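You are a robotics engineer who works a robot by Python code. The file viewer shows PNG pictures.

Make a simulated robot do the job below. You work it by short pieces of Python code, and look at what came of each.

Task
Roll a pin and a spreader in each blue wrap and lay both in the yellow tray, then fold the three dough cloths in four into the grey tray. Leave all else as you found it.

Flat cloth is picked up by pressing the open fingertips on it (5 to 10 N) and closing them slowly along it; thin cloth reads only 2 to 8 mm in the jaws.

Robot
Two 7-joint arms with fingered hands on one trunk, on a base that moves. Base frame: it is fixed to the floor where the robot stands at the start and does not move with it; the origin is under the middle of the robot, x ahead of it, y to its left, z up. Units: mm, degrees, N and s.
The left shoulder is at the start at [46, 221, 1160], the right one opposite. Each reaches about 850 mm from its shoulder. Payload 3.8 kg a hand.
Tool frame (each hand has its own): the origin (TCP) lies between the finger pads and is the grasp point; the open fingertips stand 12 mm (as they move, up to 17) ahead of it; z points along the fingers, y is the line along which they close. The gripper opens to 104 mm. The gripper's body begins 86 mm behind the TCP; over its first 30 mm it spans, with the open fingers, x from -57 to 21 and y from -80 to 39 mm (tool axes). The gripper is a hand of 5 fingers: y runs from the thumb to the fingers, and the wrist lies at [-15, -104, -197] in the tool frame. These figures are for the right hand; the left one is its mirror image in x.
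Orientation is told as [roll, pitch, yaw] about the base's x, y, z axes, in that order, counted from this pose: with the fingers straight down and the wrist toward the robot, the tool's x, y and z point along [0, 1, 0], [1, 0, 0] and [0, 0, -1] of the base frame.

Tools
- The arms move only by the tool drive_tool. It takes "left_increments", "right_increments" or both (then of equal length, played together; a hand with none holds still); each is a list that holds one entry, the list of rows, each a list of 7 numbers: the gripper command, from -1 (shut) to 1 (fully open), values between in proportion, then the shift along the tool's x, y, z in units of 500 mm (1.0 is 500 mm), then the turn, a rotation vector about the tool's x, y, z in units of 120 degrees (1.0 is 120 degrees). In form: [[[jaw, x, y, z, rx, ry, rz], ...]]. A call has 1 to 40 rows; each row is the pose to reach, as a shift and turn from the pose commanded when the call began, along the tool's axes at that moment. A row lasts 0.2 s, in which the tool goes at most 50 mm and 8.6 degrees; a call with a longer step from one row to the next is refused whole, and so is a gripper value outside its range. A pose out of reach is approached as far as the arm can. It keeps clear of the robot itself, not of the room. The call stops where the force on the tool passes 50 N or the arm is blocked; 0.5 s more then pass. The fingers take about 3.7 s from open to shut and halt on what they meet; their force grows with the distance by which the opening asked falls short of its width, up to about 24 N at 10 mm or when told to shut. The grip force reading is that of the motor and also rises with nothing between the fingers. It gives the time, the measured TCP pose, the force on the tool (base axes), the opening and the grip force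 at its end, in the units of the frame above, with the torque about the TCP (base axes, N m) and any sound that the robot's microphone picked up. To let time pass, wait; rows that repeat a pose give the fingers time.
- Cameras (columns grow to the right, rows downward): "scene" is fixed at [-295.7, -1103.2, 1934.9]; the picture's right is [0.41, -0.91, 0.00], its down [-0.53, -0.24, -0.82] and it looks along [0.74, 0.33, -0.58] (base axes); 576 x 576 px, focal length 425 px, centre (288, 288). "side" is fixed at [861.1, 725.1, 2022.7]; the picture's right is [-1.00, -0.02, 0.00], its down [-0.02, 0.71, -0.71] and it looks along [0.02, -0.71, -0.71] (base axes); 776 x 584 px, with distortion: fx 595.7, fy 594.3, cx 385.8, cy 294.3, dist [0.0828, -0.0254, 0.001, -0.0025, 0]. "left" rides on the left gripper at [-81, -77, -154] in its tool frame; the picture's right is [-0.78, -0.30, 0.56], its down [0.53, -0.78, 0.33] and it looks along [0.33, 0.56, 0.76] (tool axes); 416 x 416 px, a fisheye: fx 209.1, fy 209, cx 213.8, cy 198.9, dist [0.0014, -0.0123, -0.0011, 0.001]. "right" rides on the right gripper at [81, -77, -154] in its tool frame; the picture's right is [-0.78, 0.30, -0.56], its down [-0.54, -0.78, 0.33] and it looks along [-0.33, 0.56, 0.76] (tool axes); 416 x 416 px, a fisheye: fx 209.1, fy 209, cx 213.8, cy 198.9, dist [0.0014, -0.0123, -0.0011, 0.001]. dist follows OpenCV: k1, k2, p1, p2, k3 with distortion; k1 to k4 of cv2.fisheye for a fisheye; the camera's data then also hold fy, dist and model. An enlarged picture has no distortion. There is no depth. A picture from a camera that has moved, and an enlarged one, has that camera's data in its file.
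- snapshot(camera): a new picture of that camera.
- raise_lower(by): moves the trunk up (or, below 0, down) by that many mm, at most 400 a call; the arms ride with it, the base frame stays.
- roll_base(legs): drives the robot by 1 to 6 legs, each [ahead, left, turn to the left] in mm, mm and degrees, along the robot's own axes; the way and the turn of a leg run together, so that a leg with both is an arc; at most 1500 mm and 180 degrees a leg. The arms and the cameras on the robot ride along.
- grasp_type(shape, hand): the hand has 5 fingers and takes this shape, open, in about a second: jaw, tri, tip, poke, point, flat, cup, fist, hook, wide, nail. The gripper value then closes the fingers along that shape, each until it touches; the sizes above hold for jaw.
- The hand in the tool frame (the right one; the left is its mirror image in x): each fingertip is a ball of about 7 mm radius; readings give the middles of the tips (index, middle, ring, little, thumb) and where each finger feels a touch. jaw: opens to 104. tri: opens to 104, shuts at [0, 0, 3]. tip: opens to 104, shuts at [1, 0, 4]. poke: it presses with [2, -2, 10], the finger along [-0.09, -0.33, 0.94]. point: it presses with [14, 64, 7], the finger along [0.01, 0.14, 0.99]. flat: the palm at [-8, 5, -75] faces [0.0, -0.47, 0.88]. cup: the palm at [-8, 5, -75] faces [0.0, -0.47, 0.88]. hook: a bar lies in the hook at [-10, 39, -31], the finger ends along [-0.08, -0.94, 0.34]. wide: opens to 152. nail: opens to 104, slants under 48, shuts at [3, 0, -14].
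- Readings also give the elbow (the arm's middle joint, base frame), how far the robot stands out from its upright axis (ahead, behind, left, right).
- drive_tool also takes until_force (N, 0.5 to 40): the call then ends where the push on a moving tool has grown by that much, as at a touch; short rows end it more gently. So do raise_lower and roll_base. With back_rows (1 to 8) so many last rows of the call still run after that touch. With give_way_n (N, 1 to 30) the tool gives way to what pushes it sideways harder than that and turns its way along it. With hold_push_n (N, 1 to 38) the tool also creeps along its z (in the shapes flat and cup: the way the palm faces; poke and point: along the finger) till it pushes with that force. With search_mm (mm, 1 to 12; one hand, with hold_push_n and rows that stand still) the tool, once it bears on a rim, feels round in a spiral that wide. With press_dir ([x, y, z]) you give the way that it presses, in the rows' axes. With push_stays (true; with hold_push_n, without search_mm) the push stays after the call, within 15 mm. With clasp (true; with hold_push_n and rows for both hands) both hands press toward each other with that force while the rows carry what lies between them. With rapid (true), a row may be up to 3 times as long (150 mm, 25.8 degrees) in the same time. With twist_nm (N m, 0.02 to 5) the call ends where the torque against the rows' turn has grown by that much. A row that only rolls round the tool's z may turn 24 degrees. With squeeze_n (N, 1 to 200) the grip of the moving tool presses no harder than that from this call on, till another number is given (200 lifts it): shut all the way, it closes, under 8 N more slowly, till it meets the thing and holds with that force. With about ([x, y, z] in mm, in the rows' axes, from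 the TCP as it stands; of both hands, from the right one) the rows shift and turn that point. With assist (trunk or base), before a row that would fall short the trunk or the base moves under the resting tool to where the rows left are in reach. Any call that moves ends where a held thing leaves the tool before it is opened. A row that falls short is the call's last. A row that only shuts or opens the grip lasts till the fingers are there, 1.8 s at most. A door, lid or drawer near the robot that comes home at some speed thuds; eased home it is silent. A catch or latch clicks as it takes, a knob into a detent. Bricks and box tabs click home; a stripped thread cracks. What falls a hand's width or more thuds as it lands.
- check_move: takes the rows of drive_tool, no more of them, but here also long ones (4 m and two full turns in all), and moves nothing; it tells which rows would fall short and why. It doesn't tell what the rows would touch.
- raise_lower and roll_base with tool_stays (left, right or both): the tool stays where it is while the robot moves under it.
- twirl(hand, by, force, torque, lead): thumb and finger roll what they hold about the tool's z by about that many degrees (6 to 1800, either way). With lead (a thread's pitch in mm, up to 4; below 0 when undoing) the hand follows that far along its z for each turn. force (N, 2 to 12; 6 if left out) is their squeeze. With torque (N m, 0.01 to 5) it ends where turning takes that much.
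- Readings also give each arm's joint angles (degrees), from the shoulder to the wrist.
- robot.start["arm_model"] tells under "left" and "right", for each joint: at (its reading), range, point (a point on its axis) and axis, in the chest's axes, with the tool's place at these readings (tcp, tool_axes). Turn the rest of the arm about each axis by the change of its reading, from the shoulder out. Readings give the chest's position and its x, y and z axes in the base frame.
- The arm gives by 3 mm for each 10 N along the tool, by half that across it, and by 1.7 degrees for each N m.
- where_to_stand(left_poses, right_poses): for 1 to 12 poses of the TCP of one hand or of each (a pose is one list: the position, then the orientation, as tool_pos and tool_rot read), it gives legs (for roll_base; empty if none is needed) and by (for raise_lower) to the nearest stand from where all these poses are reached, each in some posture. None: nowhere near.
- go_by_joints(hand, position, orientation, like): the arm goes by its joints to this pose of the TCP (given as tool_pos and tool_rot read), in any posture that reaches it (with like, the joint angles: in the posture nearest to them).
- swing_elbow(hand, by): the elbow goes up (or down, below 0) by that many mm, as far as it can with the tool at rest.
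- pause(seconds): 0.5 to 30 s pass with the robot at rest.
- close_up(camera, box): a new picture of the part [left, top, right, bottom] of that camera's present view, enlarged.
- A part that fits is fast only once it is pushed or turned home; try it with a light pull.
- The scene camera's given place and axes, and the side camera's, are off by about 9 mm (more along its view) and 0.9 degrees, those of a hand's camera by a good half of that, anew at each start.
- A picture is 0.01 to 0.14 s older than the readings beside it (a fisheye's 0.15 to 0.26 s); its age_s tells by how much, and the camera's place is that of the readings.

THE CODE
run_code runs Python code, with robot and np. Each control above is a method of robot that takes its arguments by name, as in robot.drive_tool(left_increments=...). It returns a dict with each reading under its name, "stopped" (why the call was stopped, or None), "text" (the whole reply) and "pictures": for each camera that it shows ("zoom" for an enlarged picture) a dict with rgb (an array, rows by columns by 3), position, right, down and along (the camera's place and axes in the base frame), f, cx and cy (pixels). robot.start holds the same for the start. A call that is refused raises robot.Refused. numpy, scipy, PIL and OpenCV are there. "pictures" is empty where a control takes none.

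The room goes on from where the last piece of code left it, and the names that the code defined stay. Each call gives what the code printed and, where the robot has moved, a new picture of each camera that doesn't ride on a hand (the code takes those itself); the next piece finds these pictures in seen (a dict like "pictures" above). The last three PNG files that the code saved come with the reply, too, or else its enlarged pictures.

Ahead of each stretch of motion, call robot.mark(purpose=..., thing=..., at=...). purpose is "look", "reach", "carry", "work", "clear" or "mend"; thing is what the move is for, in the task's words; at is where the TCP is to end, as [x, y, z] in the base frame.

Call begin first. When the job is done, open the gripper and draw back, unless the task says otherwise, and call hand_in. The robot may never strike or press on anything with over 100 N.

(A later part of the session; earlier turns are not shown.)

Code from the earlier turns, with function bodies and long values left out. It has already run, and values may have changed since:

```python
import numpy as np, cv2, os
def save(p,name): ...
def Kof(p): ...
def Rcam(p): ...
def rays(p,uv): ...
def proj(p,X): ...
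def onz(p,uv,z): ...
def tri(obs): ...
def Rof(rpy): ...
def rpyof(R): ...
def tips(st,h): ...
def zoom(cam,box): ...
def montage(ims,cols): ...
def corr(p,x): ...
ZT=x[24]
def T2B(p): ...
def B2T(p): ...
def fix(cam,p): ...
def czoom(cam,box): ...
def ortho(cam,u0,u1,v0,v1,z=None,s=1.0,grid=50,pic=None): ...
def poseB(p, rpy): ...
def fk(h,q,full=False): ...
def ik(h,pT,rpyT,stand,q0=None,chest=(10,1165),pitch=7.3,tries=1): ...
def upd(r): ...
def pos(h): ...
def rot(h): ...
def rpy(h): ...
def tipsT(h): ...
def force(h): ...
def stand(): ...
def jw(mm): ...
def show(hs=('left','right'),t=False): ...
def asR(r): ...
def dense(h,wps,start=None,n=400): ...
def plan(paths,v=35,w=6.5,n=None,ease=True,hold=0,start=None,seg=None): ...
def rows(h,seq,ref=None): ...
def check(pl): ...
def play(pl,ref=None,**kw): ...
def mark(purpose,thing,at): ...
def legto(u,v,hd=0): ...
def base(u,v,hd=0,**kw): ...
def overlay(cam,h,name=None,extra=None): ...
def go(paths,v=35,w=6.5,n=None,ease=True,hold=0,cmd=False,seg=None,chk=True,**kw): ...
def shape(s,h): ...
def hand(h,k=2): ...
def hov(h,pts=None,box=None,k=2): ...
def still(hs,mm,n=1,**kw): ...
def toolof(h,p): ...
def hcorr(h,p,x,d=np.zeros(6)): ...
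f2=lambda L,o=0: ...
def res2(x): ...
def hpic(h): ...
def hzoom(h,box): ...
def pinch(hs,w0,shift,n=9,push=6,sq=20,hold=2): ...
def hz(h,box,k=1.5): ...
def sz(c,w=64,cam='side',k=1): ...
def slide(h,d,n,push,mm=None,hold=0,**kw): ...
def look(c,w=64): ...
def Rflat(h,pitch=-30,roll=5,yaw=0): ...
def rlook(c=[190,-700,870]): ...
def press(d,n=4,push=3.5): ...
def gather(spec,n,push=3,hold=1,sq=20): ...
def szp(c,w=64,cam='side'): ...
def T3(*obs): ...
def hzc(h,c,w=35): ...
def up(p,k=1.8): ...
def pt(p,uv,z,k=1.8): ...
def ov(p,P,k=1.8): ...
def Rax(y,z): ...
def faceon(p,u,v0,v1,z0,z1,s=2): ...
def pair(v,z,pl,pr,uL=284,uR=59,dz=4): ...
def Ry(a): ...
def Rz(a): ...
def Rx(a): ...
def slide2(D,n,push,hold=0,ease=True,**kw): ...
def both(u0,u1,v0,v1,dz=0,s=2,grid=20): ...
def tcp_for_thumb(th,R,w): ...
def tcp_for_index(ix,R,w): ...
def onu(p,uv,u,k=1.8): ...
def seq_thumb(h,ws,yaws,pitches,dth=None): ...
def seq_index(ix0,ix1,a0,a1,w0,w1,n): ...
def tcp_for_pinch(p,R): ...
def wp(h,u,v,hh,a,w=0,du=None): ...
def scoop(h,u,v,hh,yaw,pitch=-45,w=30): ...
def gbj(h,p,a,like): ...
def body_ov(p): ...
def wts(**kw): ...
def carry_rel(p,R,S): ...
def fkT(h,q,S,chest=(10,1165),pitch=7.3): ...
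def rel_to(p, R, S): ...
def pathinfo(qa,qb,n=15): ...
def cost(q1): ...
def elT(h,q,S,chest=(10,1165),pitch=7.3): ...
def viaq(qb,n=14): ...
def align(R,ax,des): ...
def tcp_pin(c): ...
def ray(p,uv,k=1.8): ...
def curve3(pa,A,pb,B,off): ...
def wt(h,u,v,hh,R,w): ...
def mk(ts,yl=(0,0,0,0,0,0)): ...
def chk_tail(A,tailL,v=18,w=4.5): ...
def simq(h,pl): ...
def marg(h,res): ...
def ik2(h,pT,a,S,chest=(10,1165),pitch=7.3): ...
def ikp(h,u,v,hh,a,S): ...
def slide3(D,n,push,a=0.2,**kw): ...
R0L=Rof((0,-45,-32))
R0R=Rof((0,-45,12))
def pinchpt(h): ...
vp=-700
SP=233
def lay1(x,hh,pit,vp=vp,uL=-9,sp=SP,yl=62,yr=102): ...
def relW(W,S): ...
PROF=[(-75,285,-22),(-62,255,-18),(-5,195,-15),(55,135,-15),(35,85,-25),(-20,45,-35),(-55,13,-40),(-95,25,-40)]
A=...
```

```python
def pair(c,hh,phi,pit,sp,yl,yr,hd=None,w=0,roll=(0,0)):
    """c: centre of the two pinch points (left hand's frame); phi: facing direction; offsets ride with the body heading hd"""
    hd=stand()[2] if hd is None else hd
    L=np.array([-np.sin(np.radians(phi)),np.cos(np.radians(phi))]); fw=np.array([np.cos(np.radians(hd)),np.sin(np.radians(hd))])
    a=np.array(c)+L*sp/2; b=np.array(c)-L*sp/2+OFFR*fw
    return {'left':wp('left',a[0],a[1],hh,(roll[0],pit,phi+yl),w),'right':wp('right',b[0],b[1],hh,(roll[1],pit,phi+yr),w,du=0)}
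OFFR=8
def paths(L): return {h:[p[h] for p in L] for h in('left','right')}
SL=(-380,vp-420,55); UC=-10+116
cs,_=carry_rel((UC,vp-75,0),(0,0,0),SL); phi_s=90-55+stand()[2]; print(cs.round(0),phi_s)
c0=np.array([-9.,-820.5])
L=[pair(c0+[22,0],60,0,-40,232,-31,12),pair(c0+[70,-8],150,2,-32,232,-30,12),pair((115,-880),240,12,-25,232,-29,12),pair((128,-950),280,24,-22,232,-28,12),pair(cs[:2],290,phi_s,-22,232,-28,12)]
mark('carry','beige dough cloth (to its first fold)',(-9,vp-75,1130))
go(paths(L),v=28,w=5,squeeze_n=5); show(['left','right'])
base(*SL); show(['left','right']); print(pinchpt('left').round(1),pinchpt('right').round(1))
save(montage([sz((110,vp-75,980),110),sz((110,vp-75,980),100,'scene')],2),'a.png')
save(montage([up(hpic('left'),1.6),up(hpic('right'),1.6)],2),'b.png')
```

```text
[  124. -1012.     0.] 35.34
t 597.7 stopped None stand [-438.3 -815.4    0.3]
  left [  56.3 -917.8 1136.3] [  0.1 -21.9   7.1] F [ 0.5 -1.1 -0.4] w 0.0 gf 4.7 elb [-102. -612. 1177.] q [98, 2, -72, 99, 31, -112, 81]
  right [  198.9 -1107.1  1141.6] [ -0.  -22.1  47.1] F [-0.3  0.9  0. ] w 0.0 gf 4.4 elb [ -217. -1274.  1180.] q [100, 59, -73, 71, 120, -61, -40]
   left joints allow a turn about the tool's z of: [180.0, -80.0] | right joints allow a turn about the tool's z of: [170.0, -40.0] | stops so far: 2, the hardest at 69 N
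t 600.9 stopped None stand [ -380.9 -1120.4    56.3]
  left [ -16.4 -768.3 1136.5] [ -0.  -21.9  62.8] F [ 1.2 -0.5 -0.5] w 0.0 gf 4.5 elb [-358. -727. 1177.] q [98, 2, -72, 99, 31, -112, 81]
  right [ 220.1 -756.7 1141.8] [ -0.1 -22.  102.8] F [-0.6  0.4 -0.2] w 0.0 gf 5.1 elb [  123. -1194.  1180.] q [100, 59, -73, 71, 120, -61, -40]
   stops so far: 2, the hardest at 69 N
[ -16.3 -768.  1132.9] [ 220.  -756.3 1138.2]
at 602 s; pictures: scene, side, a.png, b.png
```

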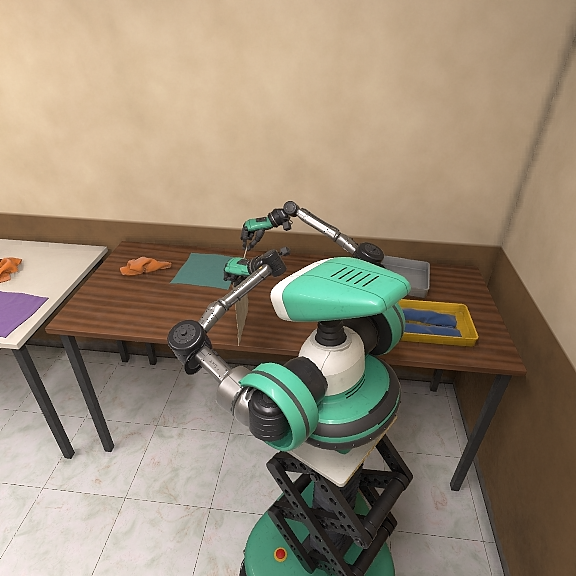

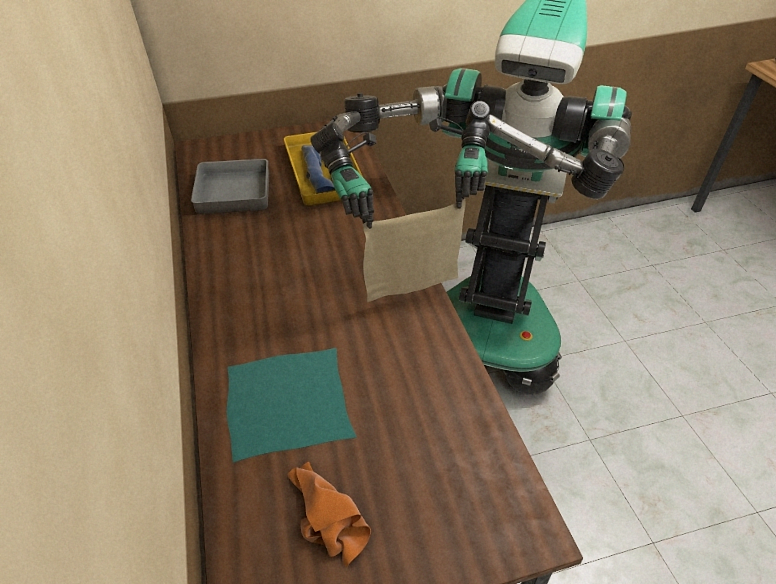

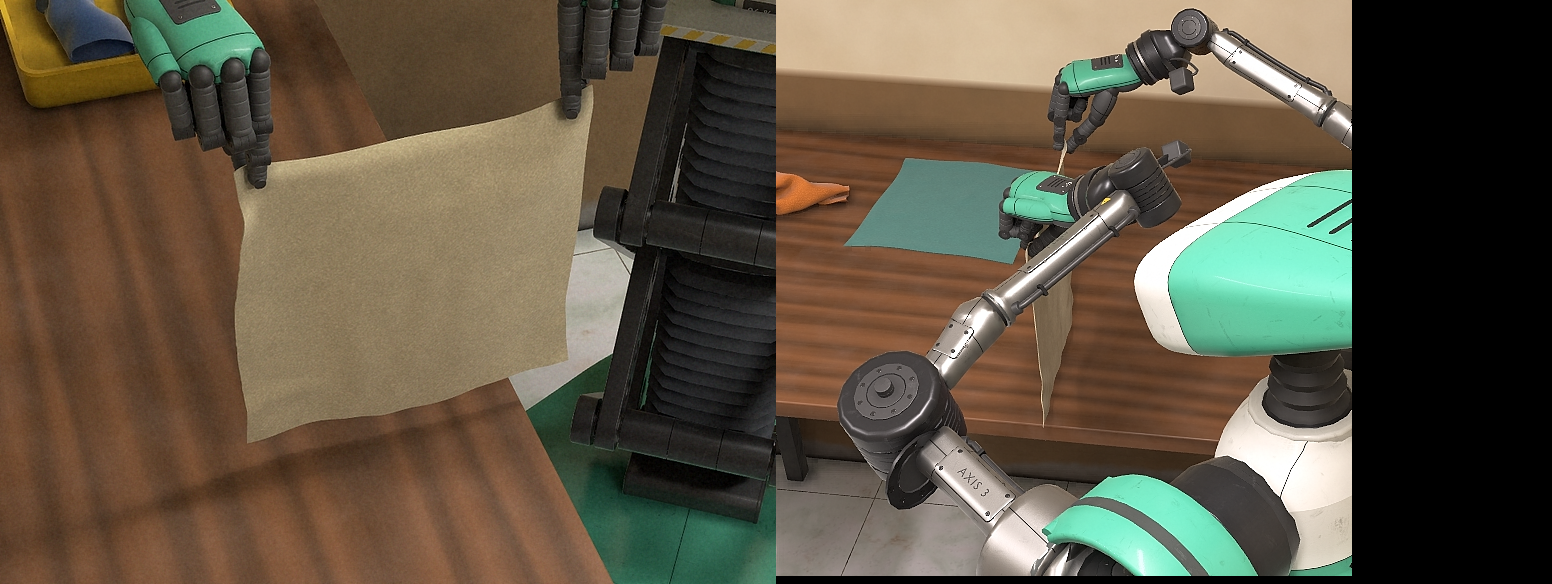

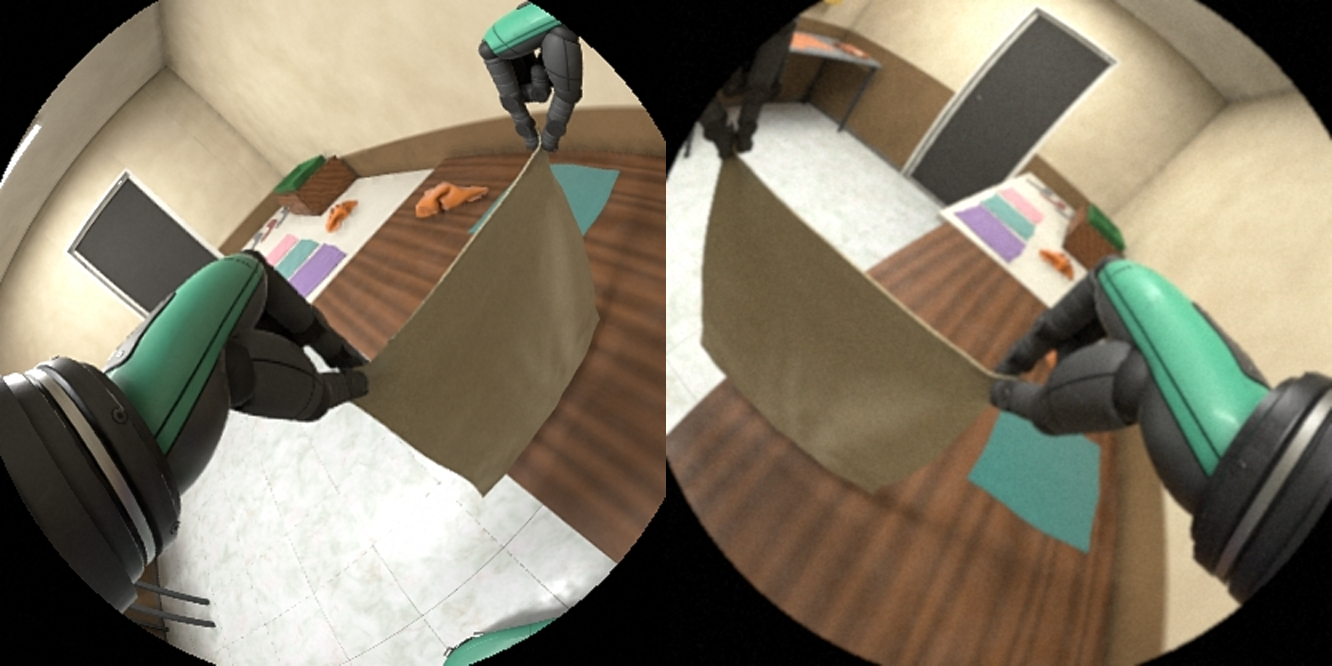

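```python
s1=szp((-25,-765,875),32); c1=szp((-25,-765,875),32,'scene'); s2=szp((240,-765,875),32); c2=szp((240,-765,875),32,'scene')
save(montage([s1['rgb'],c1['rgb'],s2['rgb'],c2['rgb']],2),'a.png')
s3=szp((-16,-768,1128),32); s4=szp((216,-762,1128),32); c3=szp((-16,-768,1128),32,'scene'); c4=szp((216,-762,1128),32,'scene')
save(montage([s3['rgb'],c3['rgb'],s4['rgb'],c4['rgb']],2),'b.png')
```

```text
at 602 s; pictures: a.png, b.png
```

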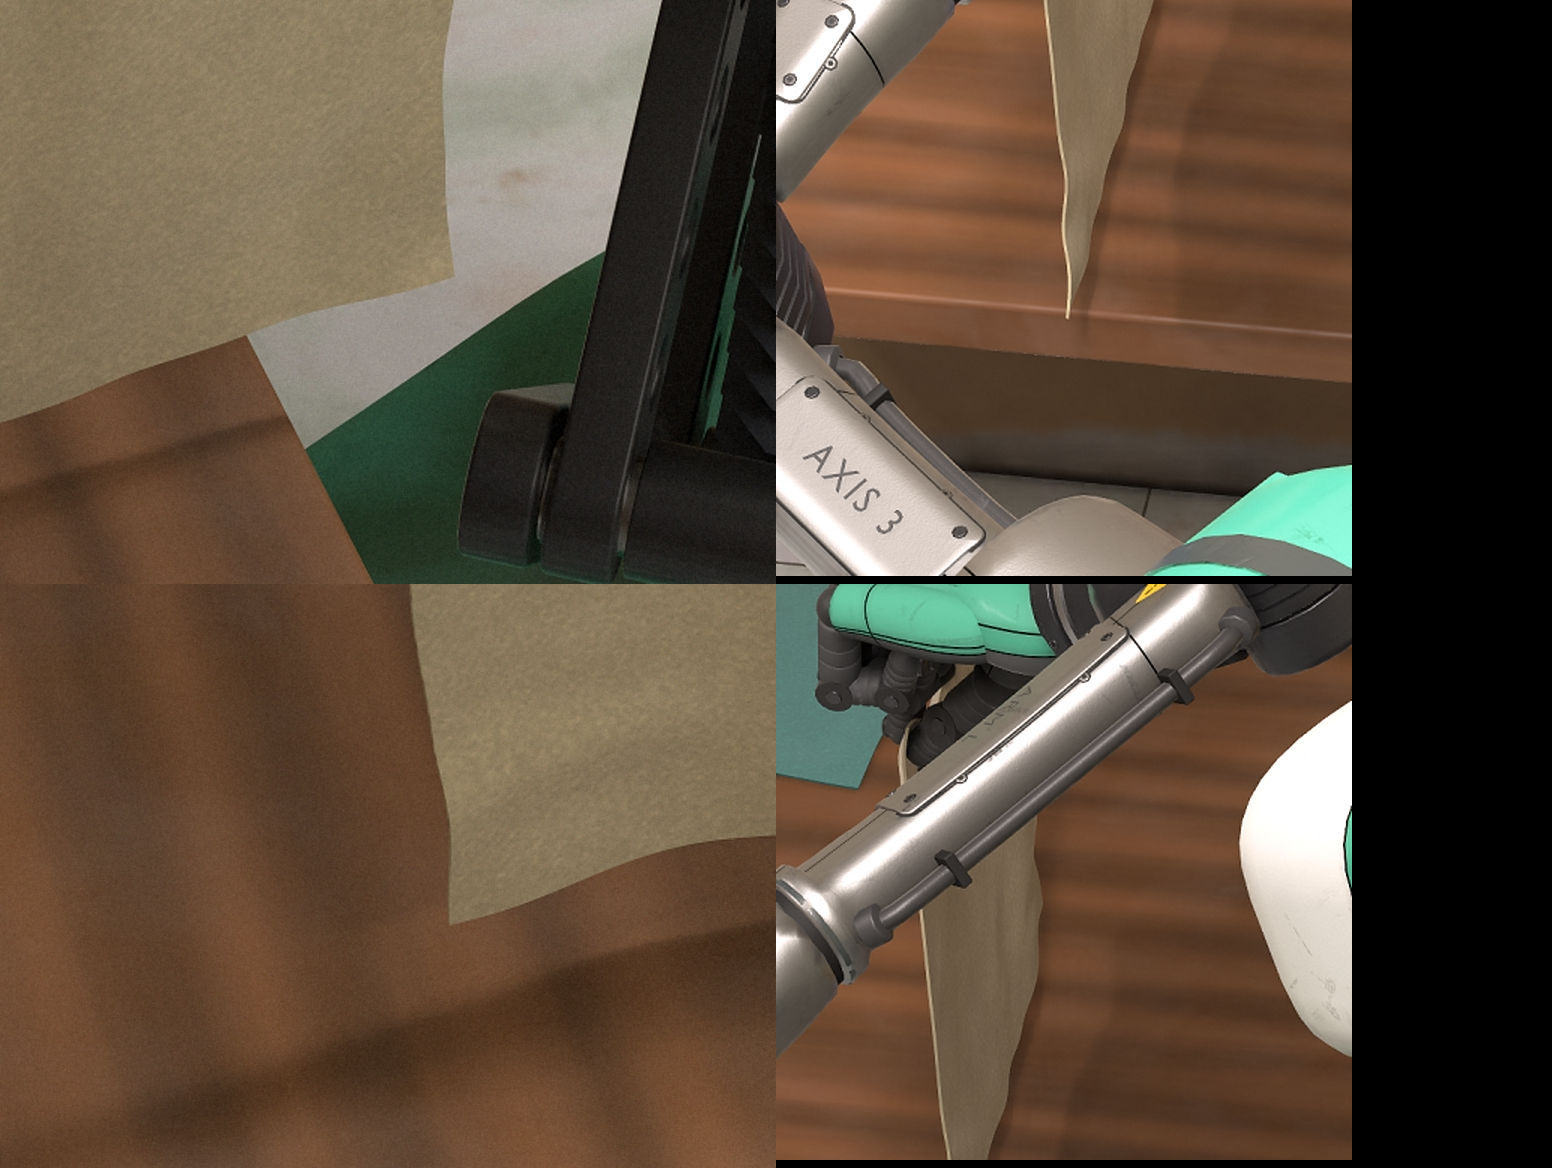

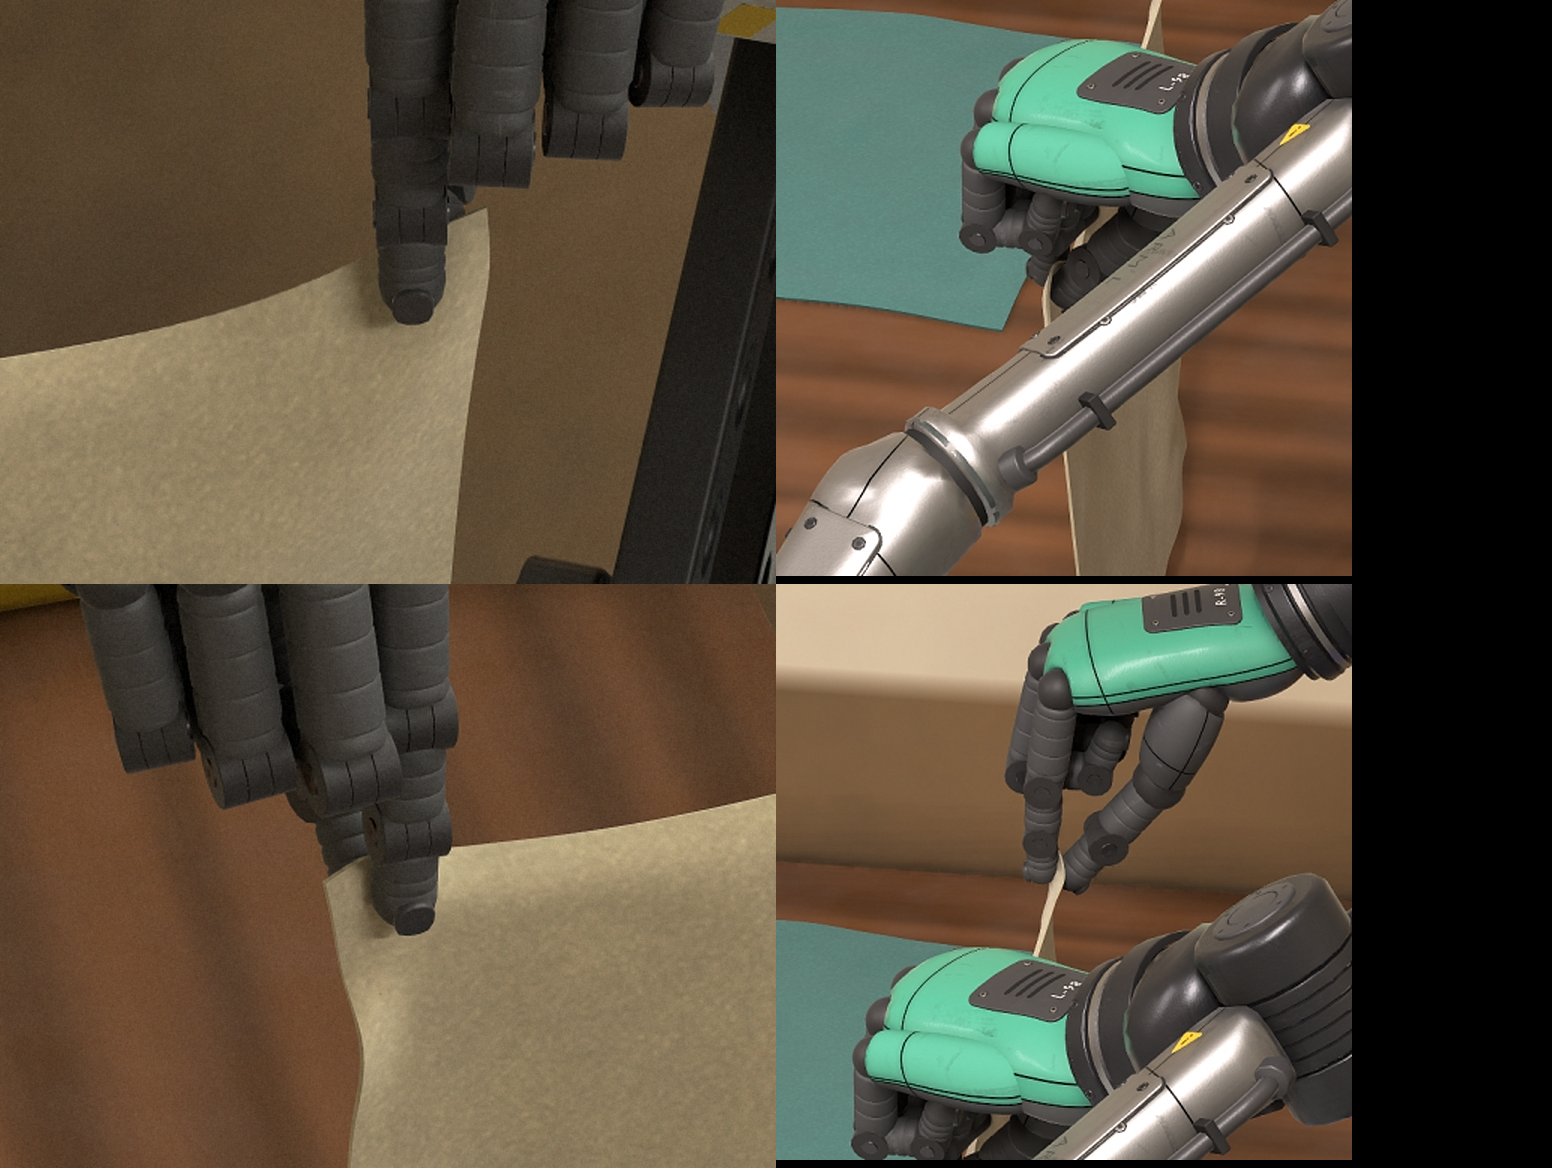

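```python
print('near bottom',T3((s1,(454,276),1),(c1,(1068-776,318),1)))
print('near top',T3((s3,(486,208),1),(c3,(1055-776,263),1)))
print('far top',T3((s4,(324,881-584),1),(c4,(1058-776,880-584),1)))
def onv(p,uv,v,k=1):
    o,d=ray(p,uv,k); X=o+d*(v-o[1])/d[1]; X[2]-=ZT; return X.round(0)
for v in(-760,-768): print('far bottom',onv(s2,(450,924-584),v))
PRr=hpic('right'); print(T3((s2,(450,340),1),(PRr,(872-666,492),1.6)))
```

```text
near bottom (array([ -40., -769.,   33.]), [0.3, 0.3])
near top (array([ -32., -766.,  307.]), [1.4, 1.4])
far top (array([ 227., -761.,  284.]), [5.9, 5.9])
far bottom [ 228. -760.   22.]
far bottom [ 226. -768.   13.]
(array([ 230., -753.,   29.]), [0.4, 0.4])
at 602 s; pictures: none, as the robot has not moved
```

```python
def lay1(x,hh,pit,uL=-6.,sp=235.5,dv=5,yl=62,yr=102,w=0,dh=0):
    return {'left':wp('left',uL,vp+x,hh,(0,pit,yl),w),'right':wp('right',uL+sp,vp+x+dv,hh+dh,(0,pit,yr),w,du=0)}
mark('work','beige dough cloth (first fold)',(-6,vp-55,860))
go(paths([lay1(-64,275,-20,dh=2),lay1(-50,255,-17,dh=2),lay1(-10,218,-15,dh=2),lay1(38,172,-15,dh=2),lay1(75,135,-16,dh=2)]),v=16); show(['left','right'])
save(montage(both(-70,290,-830,-560,dz=2,s=2.4,grid=20),2),'a.png')
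save(montage([sz((110,vp,900),80),sz((110,vp,900),70,'scene')],2),'b.png')
```

```text
t 605.3 stopped None stand [ -381.1 -1120.2    56.2]
  left [  -5.8 -625.8  981.8] [  0.1 -15.7  62. ] F [ 1.7 -0.5 -0.5] w 0.0 gf 4.8 elb [-415. -693. 1136.] q [92, 15, -86, 87, 33, -82, 81]
  right [ 228.7 -621.6  988.9] [  0.  -16.  101.8] F [-1.6  0.2 -0.4] w 0.0 gf 4.5 elb [  34. -995. 1159.] q [95, 16, -72, 8, 119, -62, -66]
   left joints allow a turn about the tool's z of: [130.0, -80.0] | right joints allow a turn about the tool's z of: [0.0, 0.0] | stops so far: 2, the hardest at 69 N
at 606 s; pictures: scene, side, a.png, b.png
```

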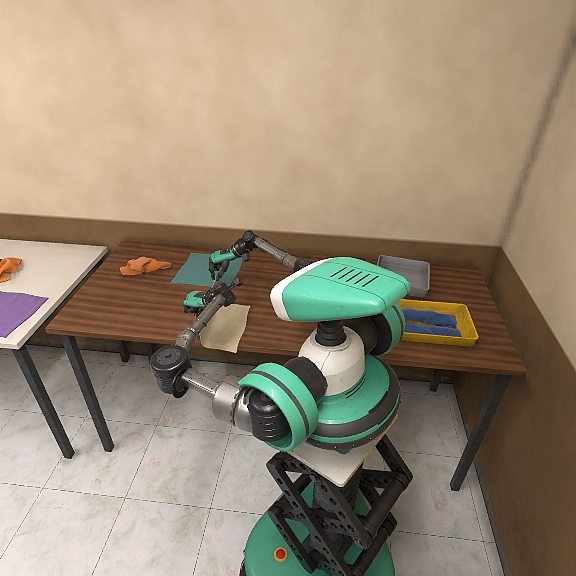

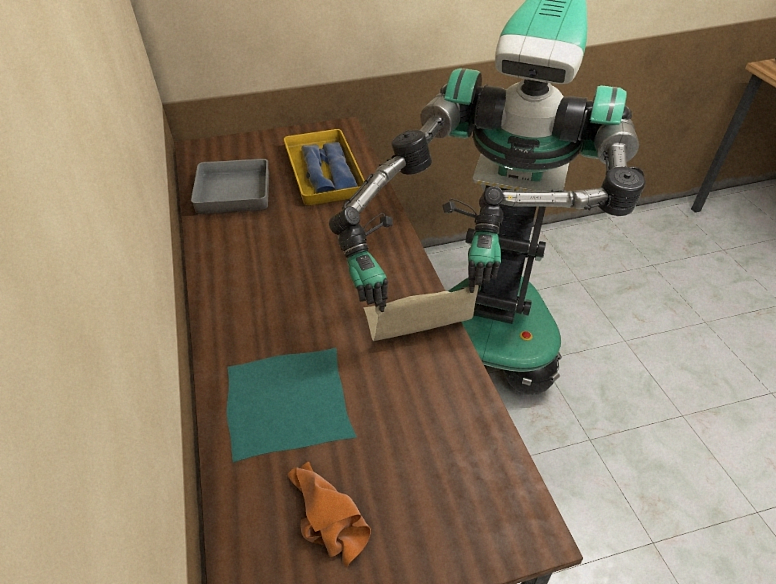

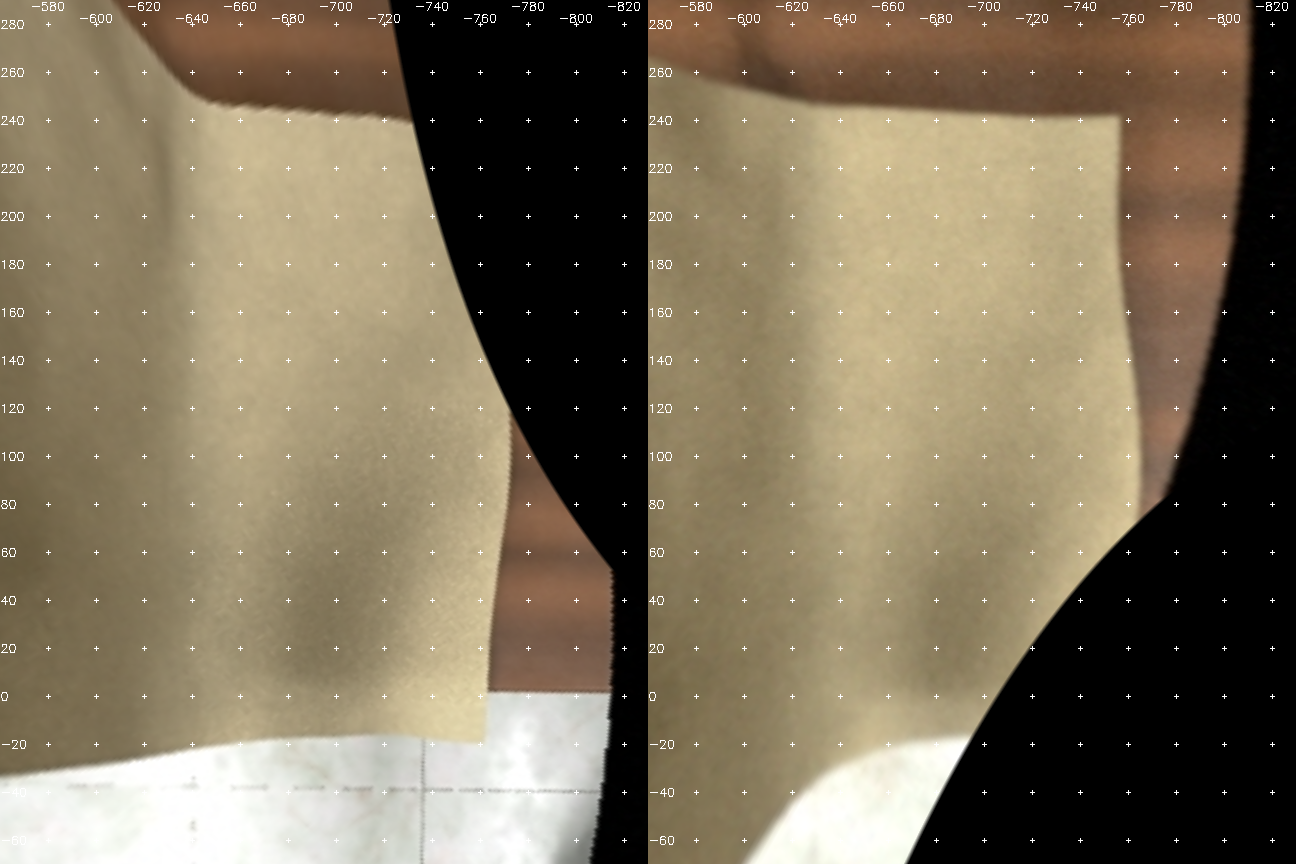

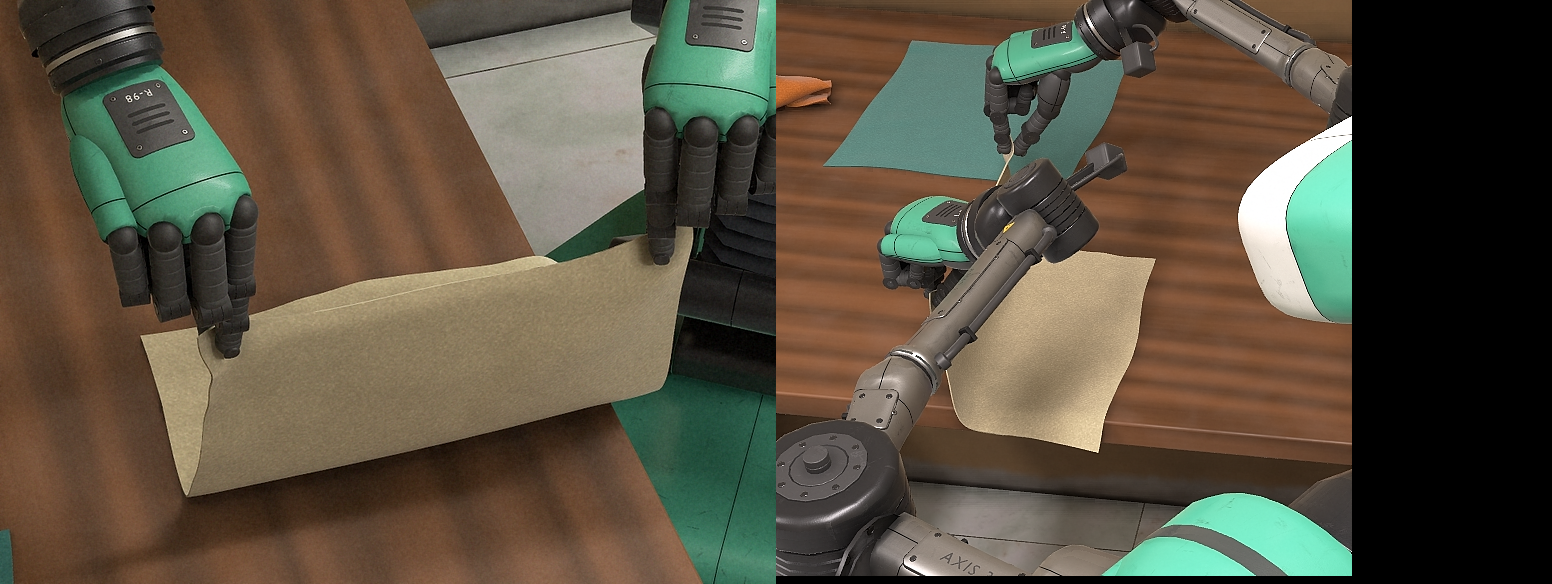

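```python
kw=dict(uL=-4.5,sp=233.5)
go(paths([lay1(60,126,-18,dv=4,**kw),lay1(22,101,-24,dv=2,**kw),lay1(-12,70,-31,dv=0,**kw),lay1(-34,42,-36,dv=-1,**kw),lay1(-42,24,-40,dv=-2,**kw)]),v=14); show(['left','right'])
save(montage([up(hzc('left',[0,-750,850],45)),up(hzc('right',[232,-750,855],45))],2),'a.png')
save(montage([sz((110,vp,860),64),sz((110,vp,860),56,'scene')],2),'b.png')
```

```text
t 609.2 stopped None stand [ -381.  -1120.2    56.2]
  left [  -4.4 -742.5  869.7] [ -0.2 -40.1  61.9] F [ 0.3 -0.6 -1.4] w 0.0 gf 4.9 elb [-369. -739. 1063.] q [79, 2, -109, 93, -4, -97, 110]
  right [ 230.8 -744.2  875.2] [  0.1 -40.  101.9] F [-0.1  0.3 -0.1] w 0.0 gf 5.1 elb [   90. -1198.  1024.] q [49, 50, -43, 61, 143, -45, -90]
   left joints allow a turn about the tool's z of: [110.0, -60.0] | right joints allow a turn about the tool's z of: [40.0, -30.0] | stops so far: 2, the hardest at 69 N
at 609 s; pictures: scene, side, a.png, b.png
```

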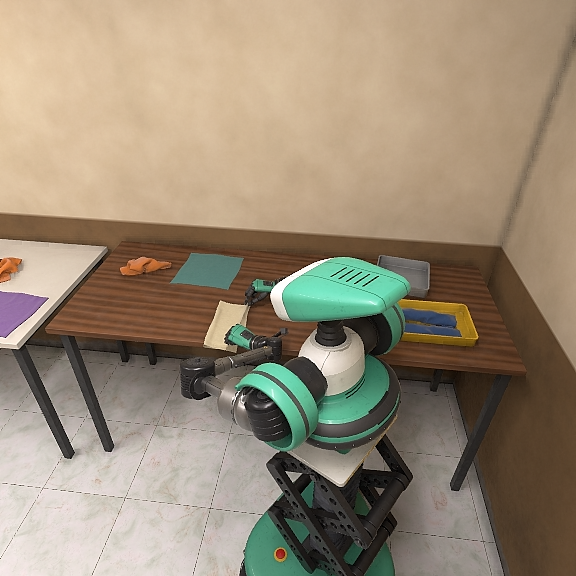

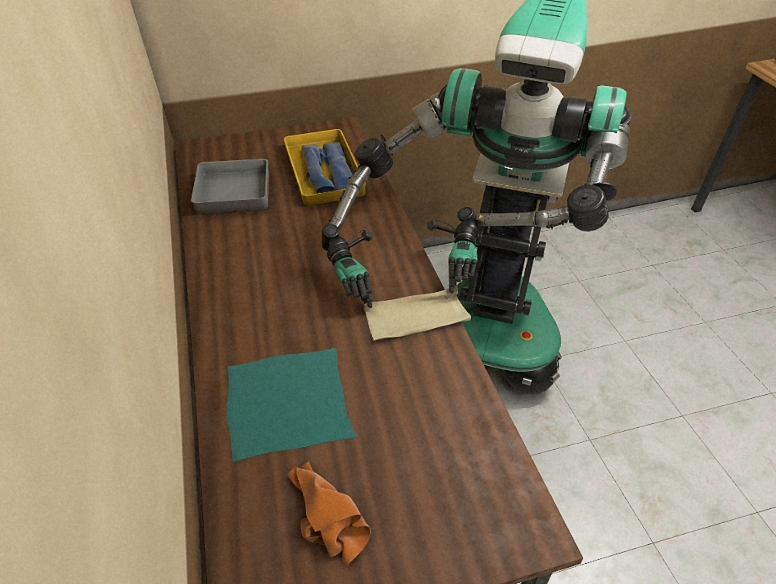

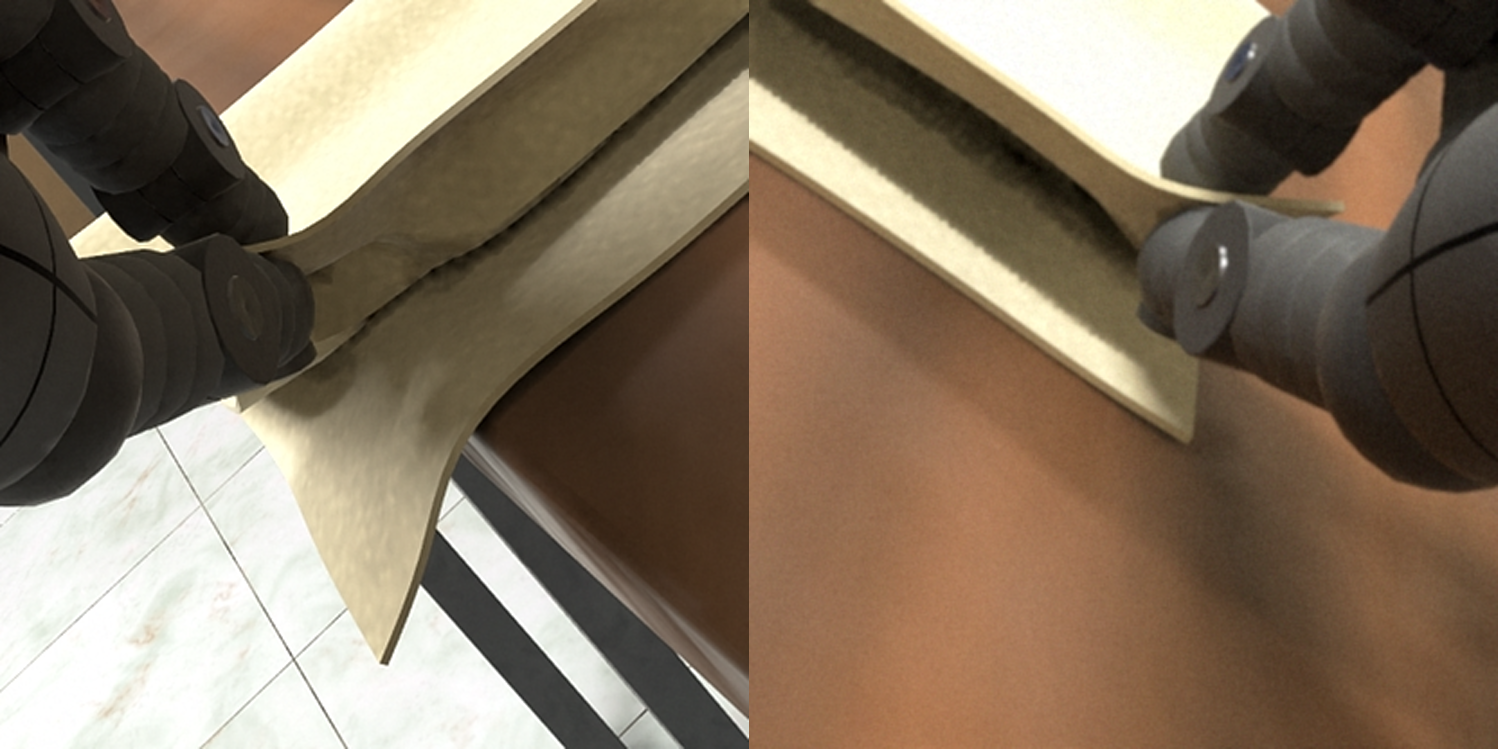

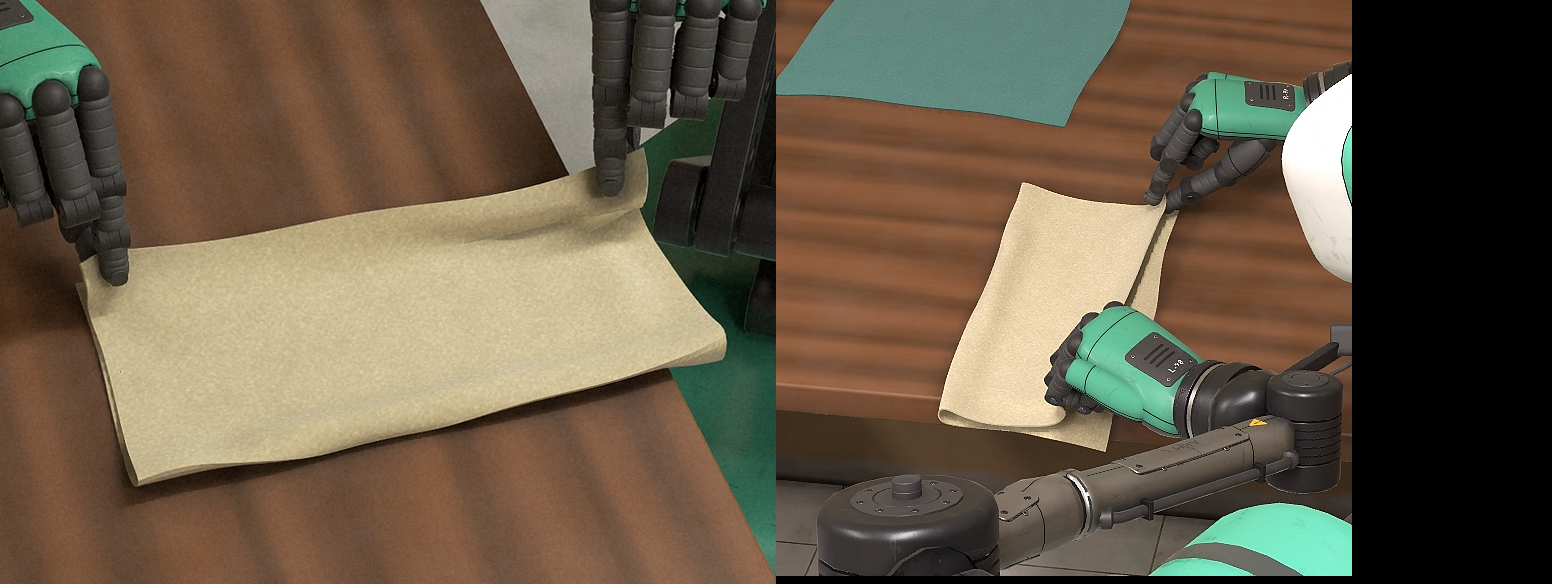

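```python
save(ortho('side',-60,280,-800,-580,z=ZT+5,s=3,grid=20),'a.png')
c5=szp((-20,vp,850),24,'scene'); s5=szp((240,vp,850),24)
save(montage([c5['rgb'],s5['rgb']],2),'b.png')
save(montage([ortho('left',-60,100,-800,-600,z=845,s=3,grid=20,pic=hpic('left')),ortho('right',120,280,-800,-600,z=850,s=3,grid=20,pic=hpic('right'))],2),'c.png')
```

```text
at 609 s; pictures: a.png, b.png, c.png
```

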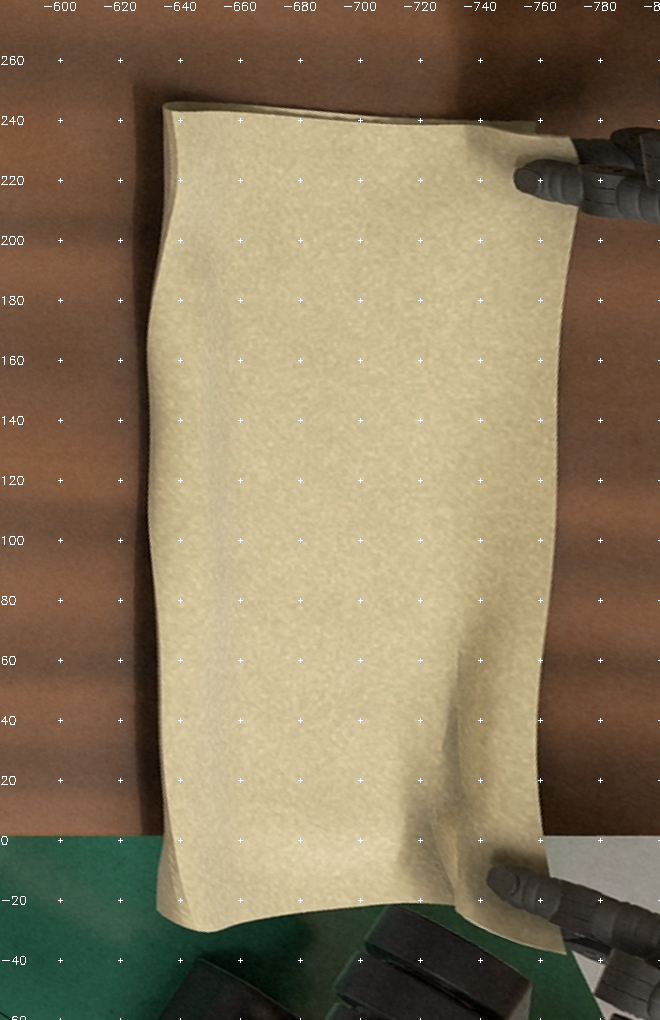

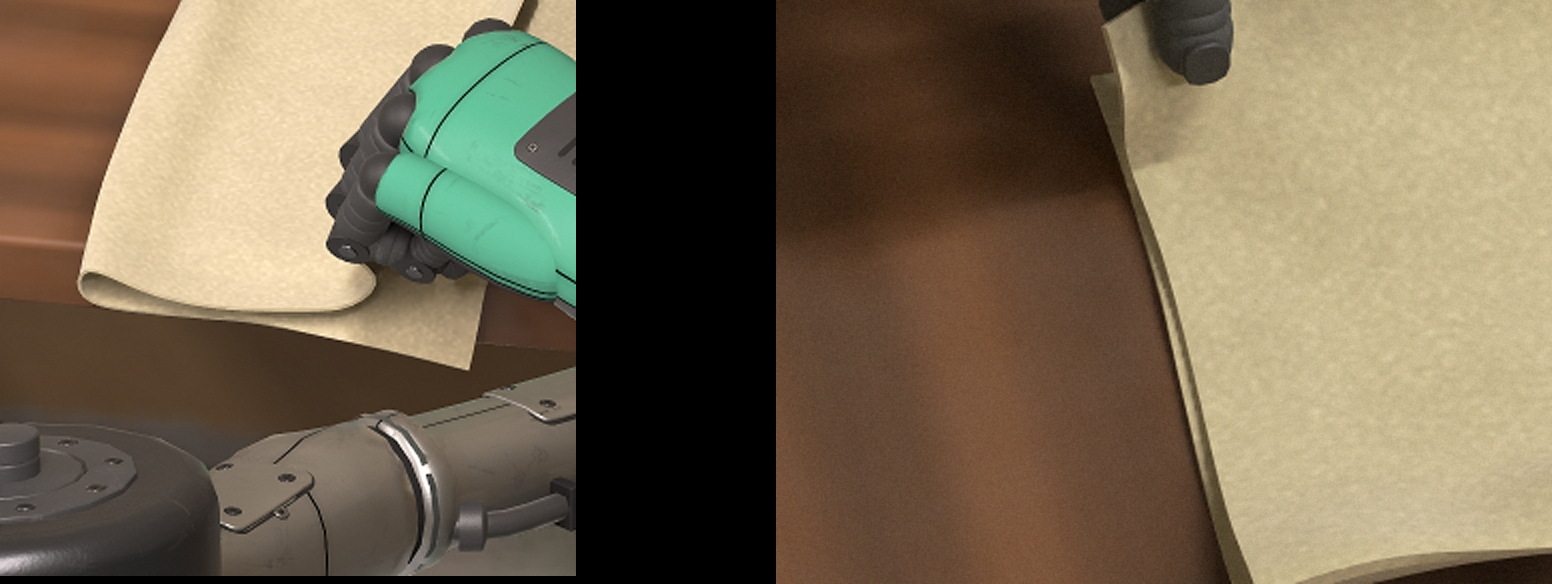

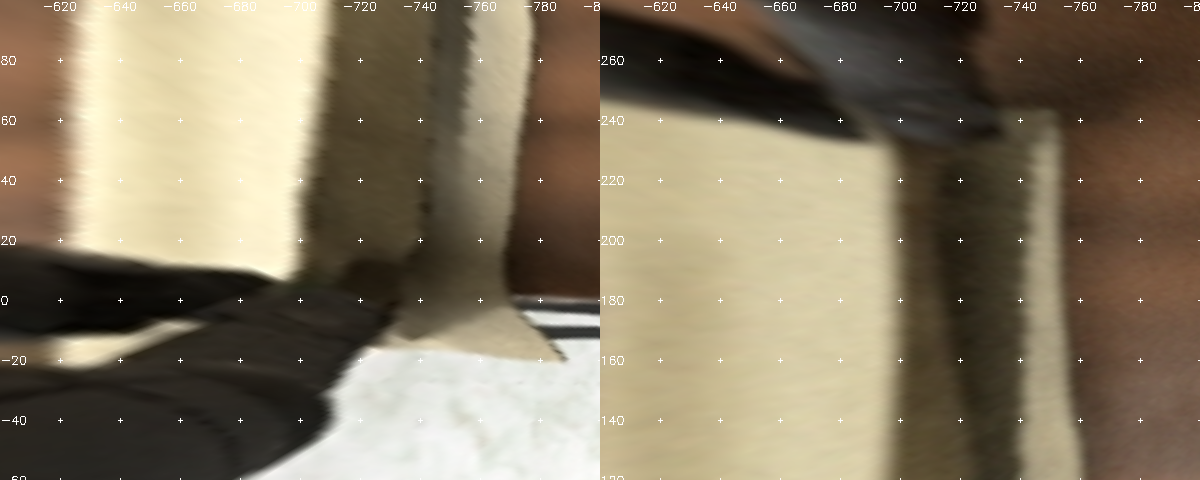

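```python
go(paths([lay1(-56,16,-42,dv=0,**kw)]),n=3)
mark('clear','beige dough cloth (first fold)',(-25,vp-100,880))
def rel_open(h,w):
    R=rot(h); th=pos(h)+R@np.array([0,-7,3.]); return (tcp_for_thumb(th,R,w),R,w)
go({h:[rel_open(h,16)] for h in('left','right')},n=4,ease=False); show(['left','right'])
go({'left':[(pos('left')+[-9,-22,1],None,20),(pos('left')+[-22,-45,22],None,26)],'right':[(pos('right')+[4,-22,1],None,20),(pos('right')+[4,-45,24],None,26)]},v=13); show(['left','right'])
save(ortho('side',-60,280,-820,-580,z=ZT+5,s=3,grid=20),'a.png')
save(montage([sz((-20,vp,850),24,'scene'),sz((-10,vp,850),32)],2),'b.png')
save(montage([up(hzc('left',[0,-750,850],45)),up(hzc('right',[232,-750,855],45))],2),'c.png')
```

```text
t 611.6 stopped None stand [ -381.  -1120.2    56.2]
  left [  -3.  -752.3  868.1] [  0.1 -42.4  61.7] F [ 0.5 -0.6 -1.2] w 15.4 gf 0.2 elb [-363. -746. 1058.] q [78, 0, -110, 92, -6, -99, 111]
  right [ 227.5 -751.7  872.9] [ -0.1 -41.9 102. ] F [0.1 0.5 0. ] w 18.3 gf 0.2 elb [   81. -1206.  1010.] q [43, 49, -35, 62, 139, -46, -90]
   left joints allow a turn about the tool's z of: [110.0, -60.0] | right joints allow a turn about the tool's z of: [40.0, -40.0] | stops so far: 2, the hardest at 69 N
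t 613.4 stopped None stand [ -381.  -1120.2    56.2]
  left [ -24.  -797.   889.9] [  0.1 -42.4  61.8] F [ 0.  -0.6 -1.2] w 26.2 gf 0.1 elb [-358. -750. 1060.] q [79, -1, -110, 100, -6, -108, 110]
  right [ 232.6 -797.1  896.7] [ -0.2 -41.9 102. ] F [0.  0.4 0.1] w 24.9 gf 0.1 elb [   85. -1252.  1025.] q [36, 57, -30, 72, 143, -46, -88]
   left joints allow a turn about the tool's z of: [120.0, -40.0] | right joints allow a turn about the tool's z of: [40.0, -100.0] | stops so far: 2, the hardest at 69 N
at 613 s; pictures: scene, side, a.png, b.png, c.png
```

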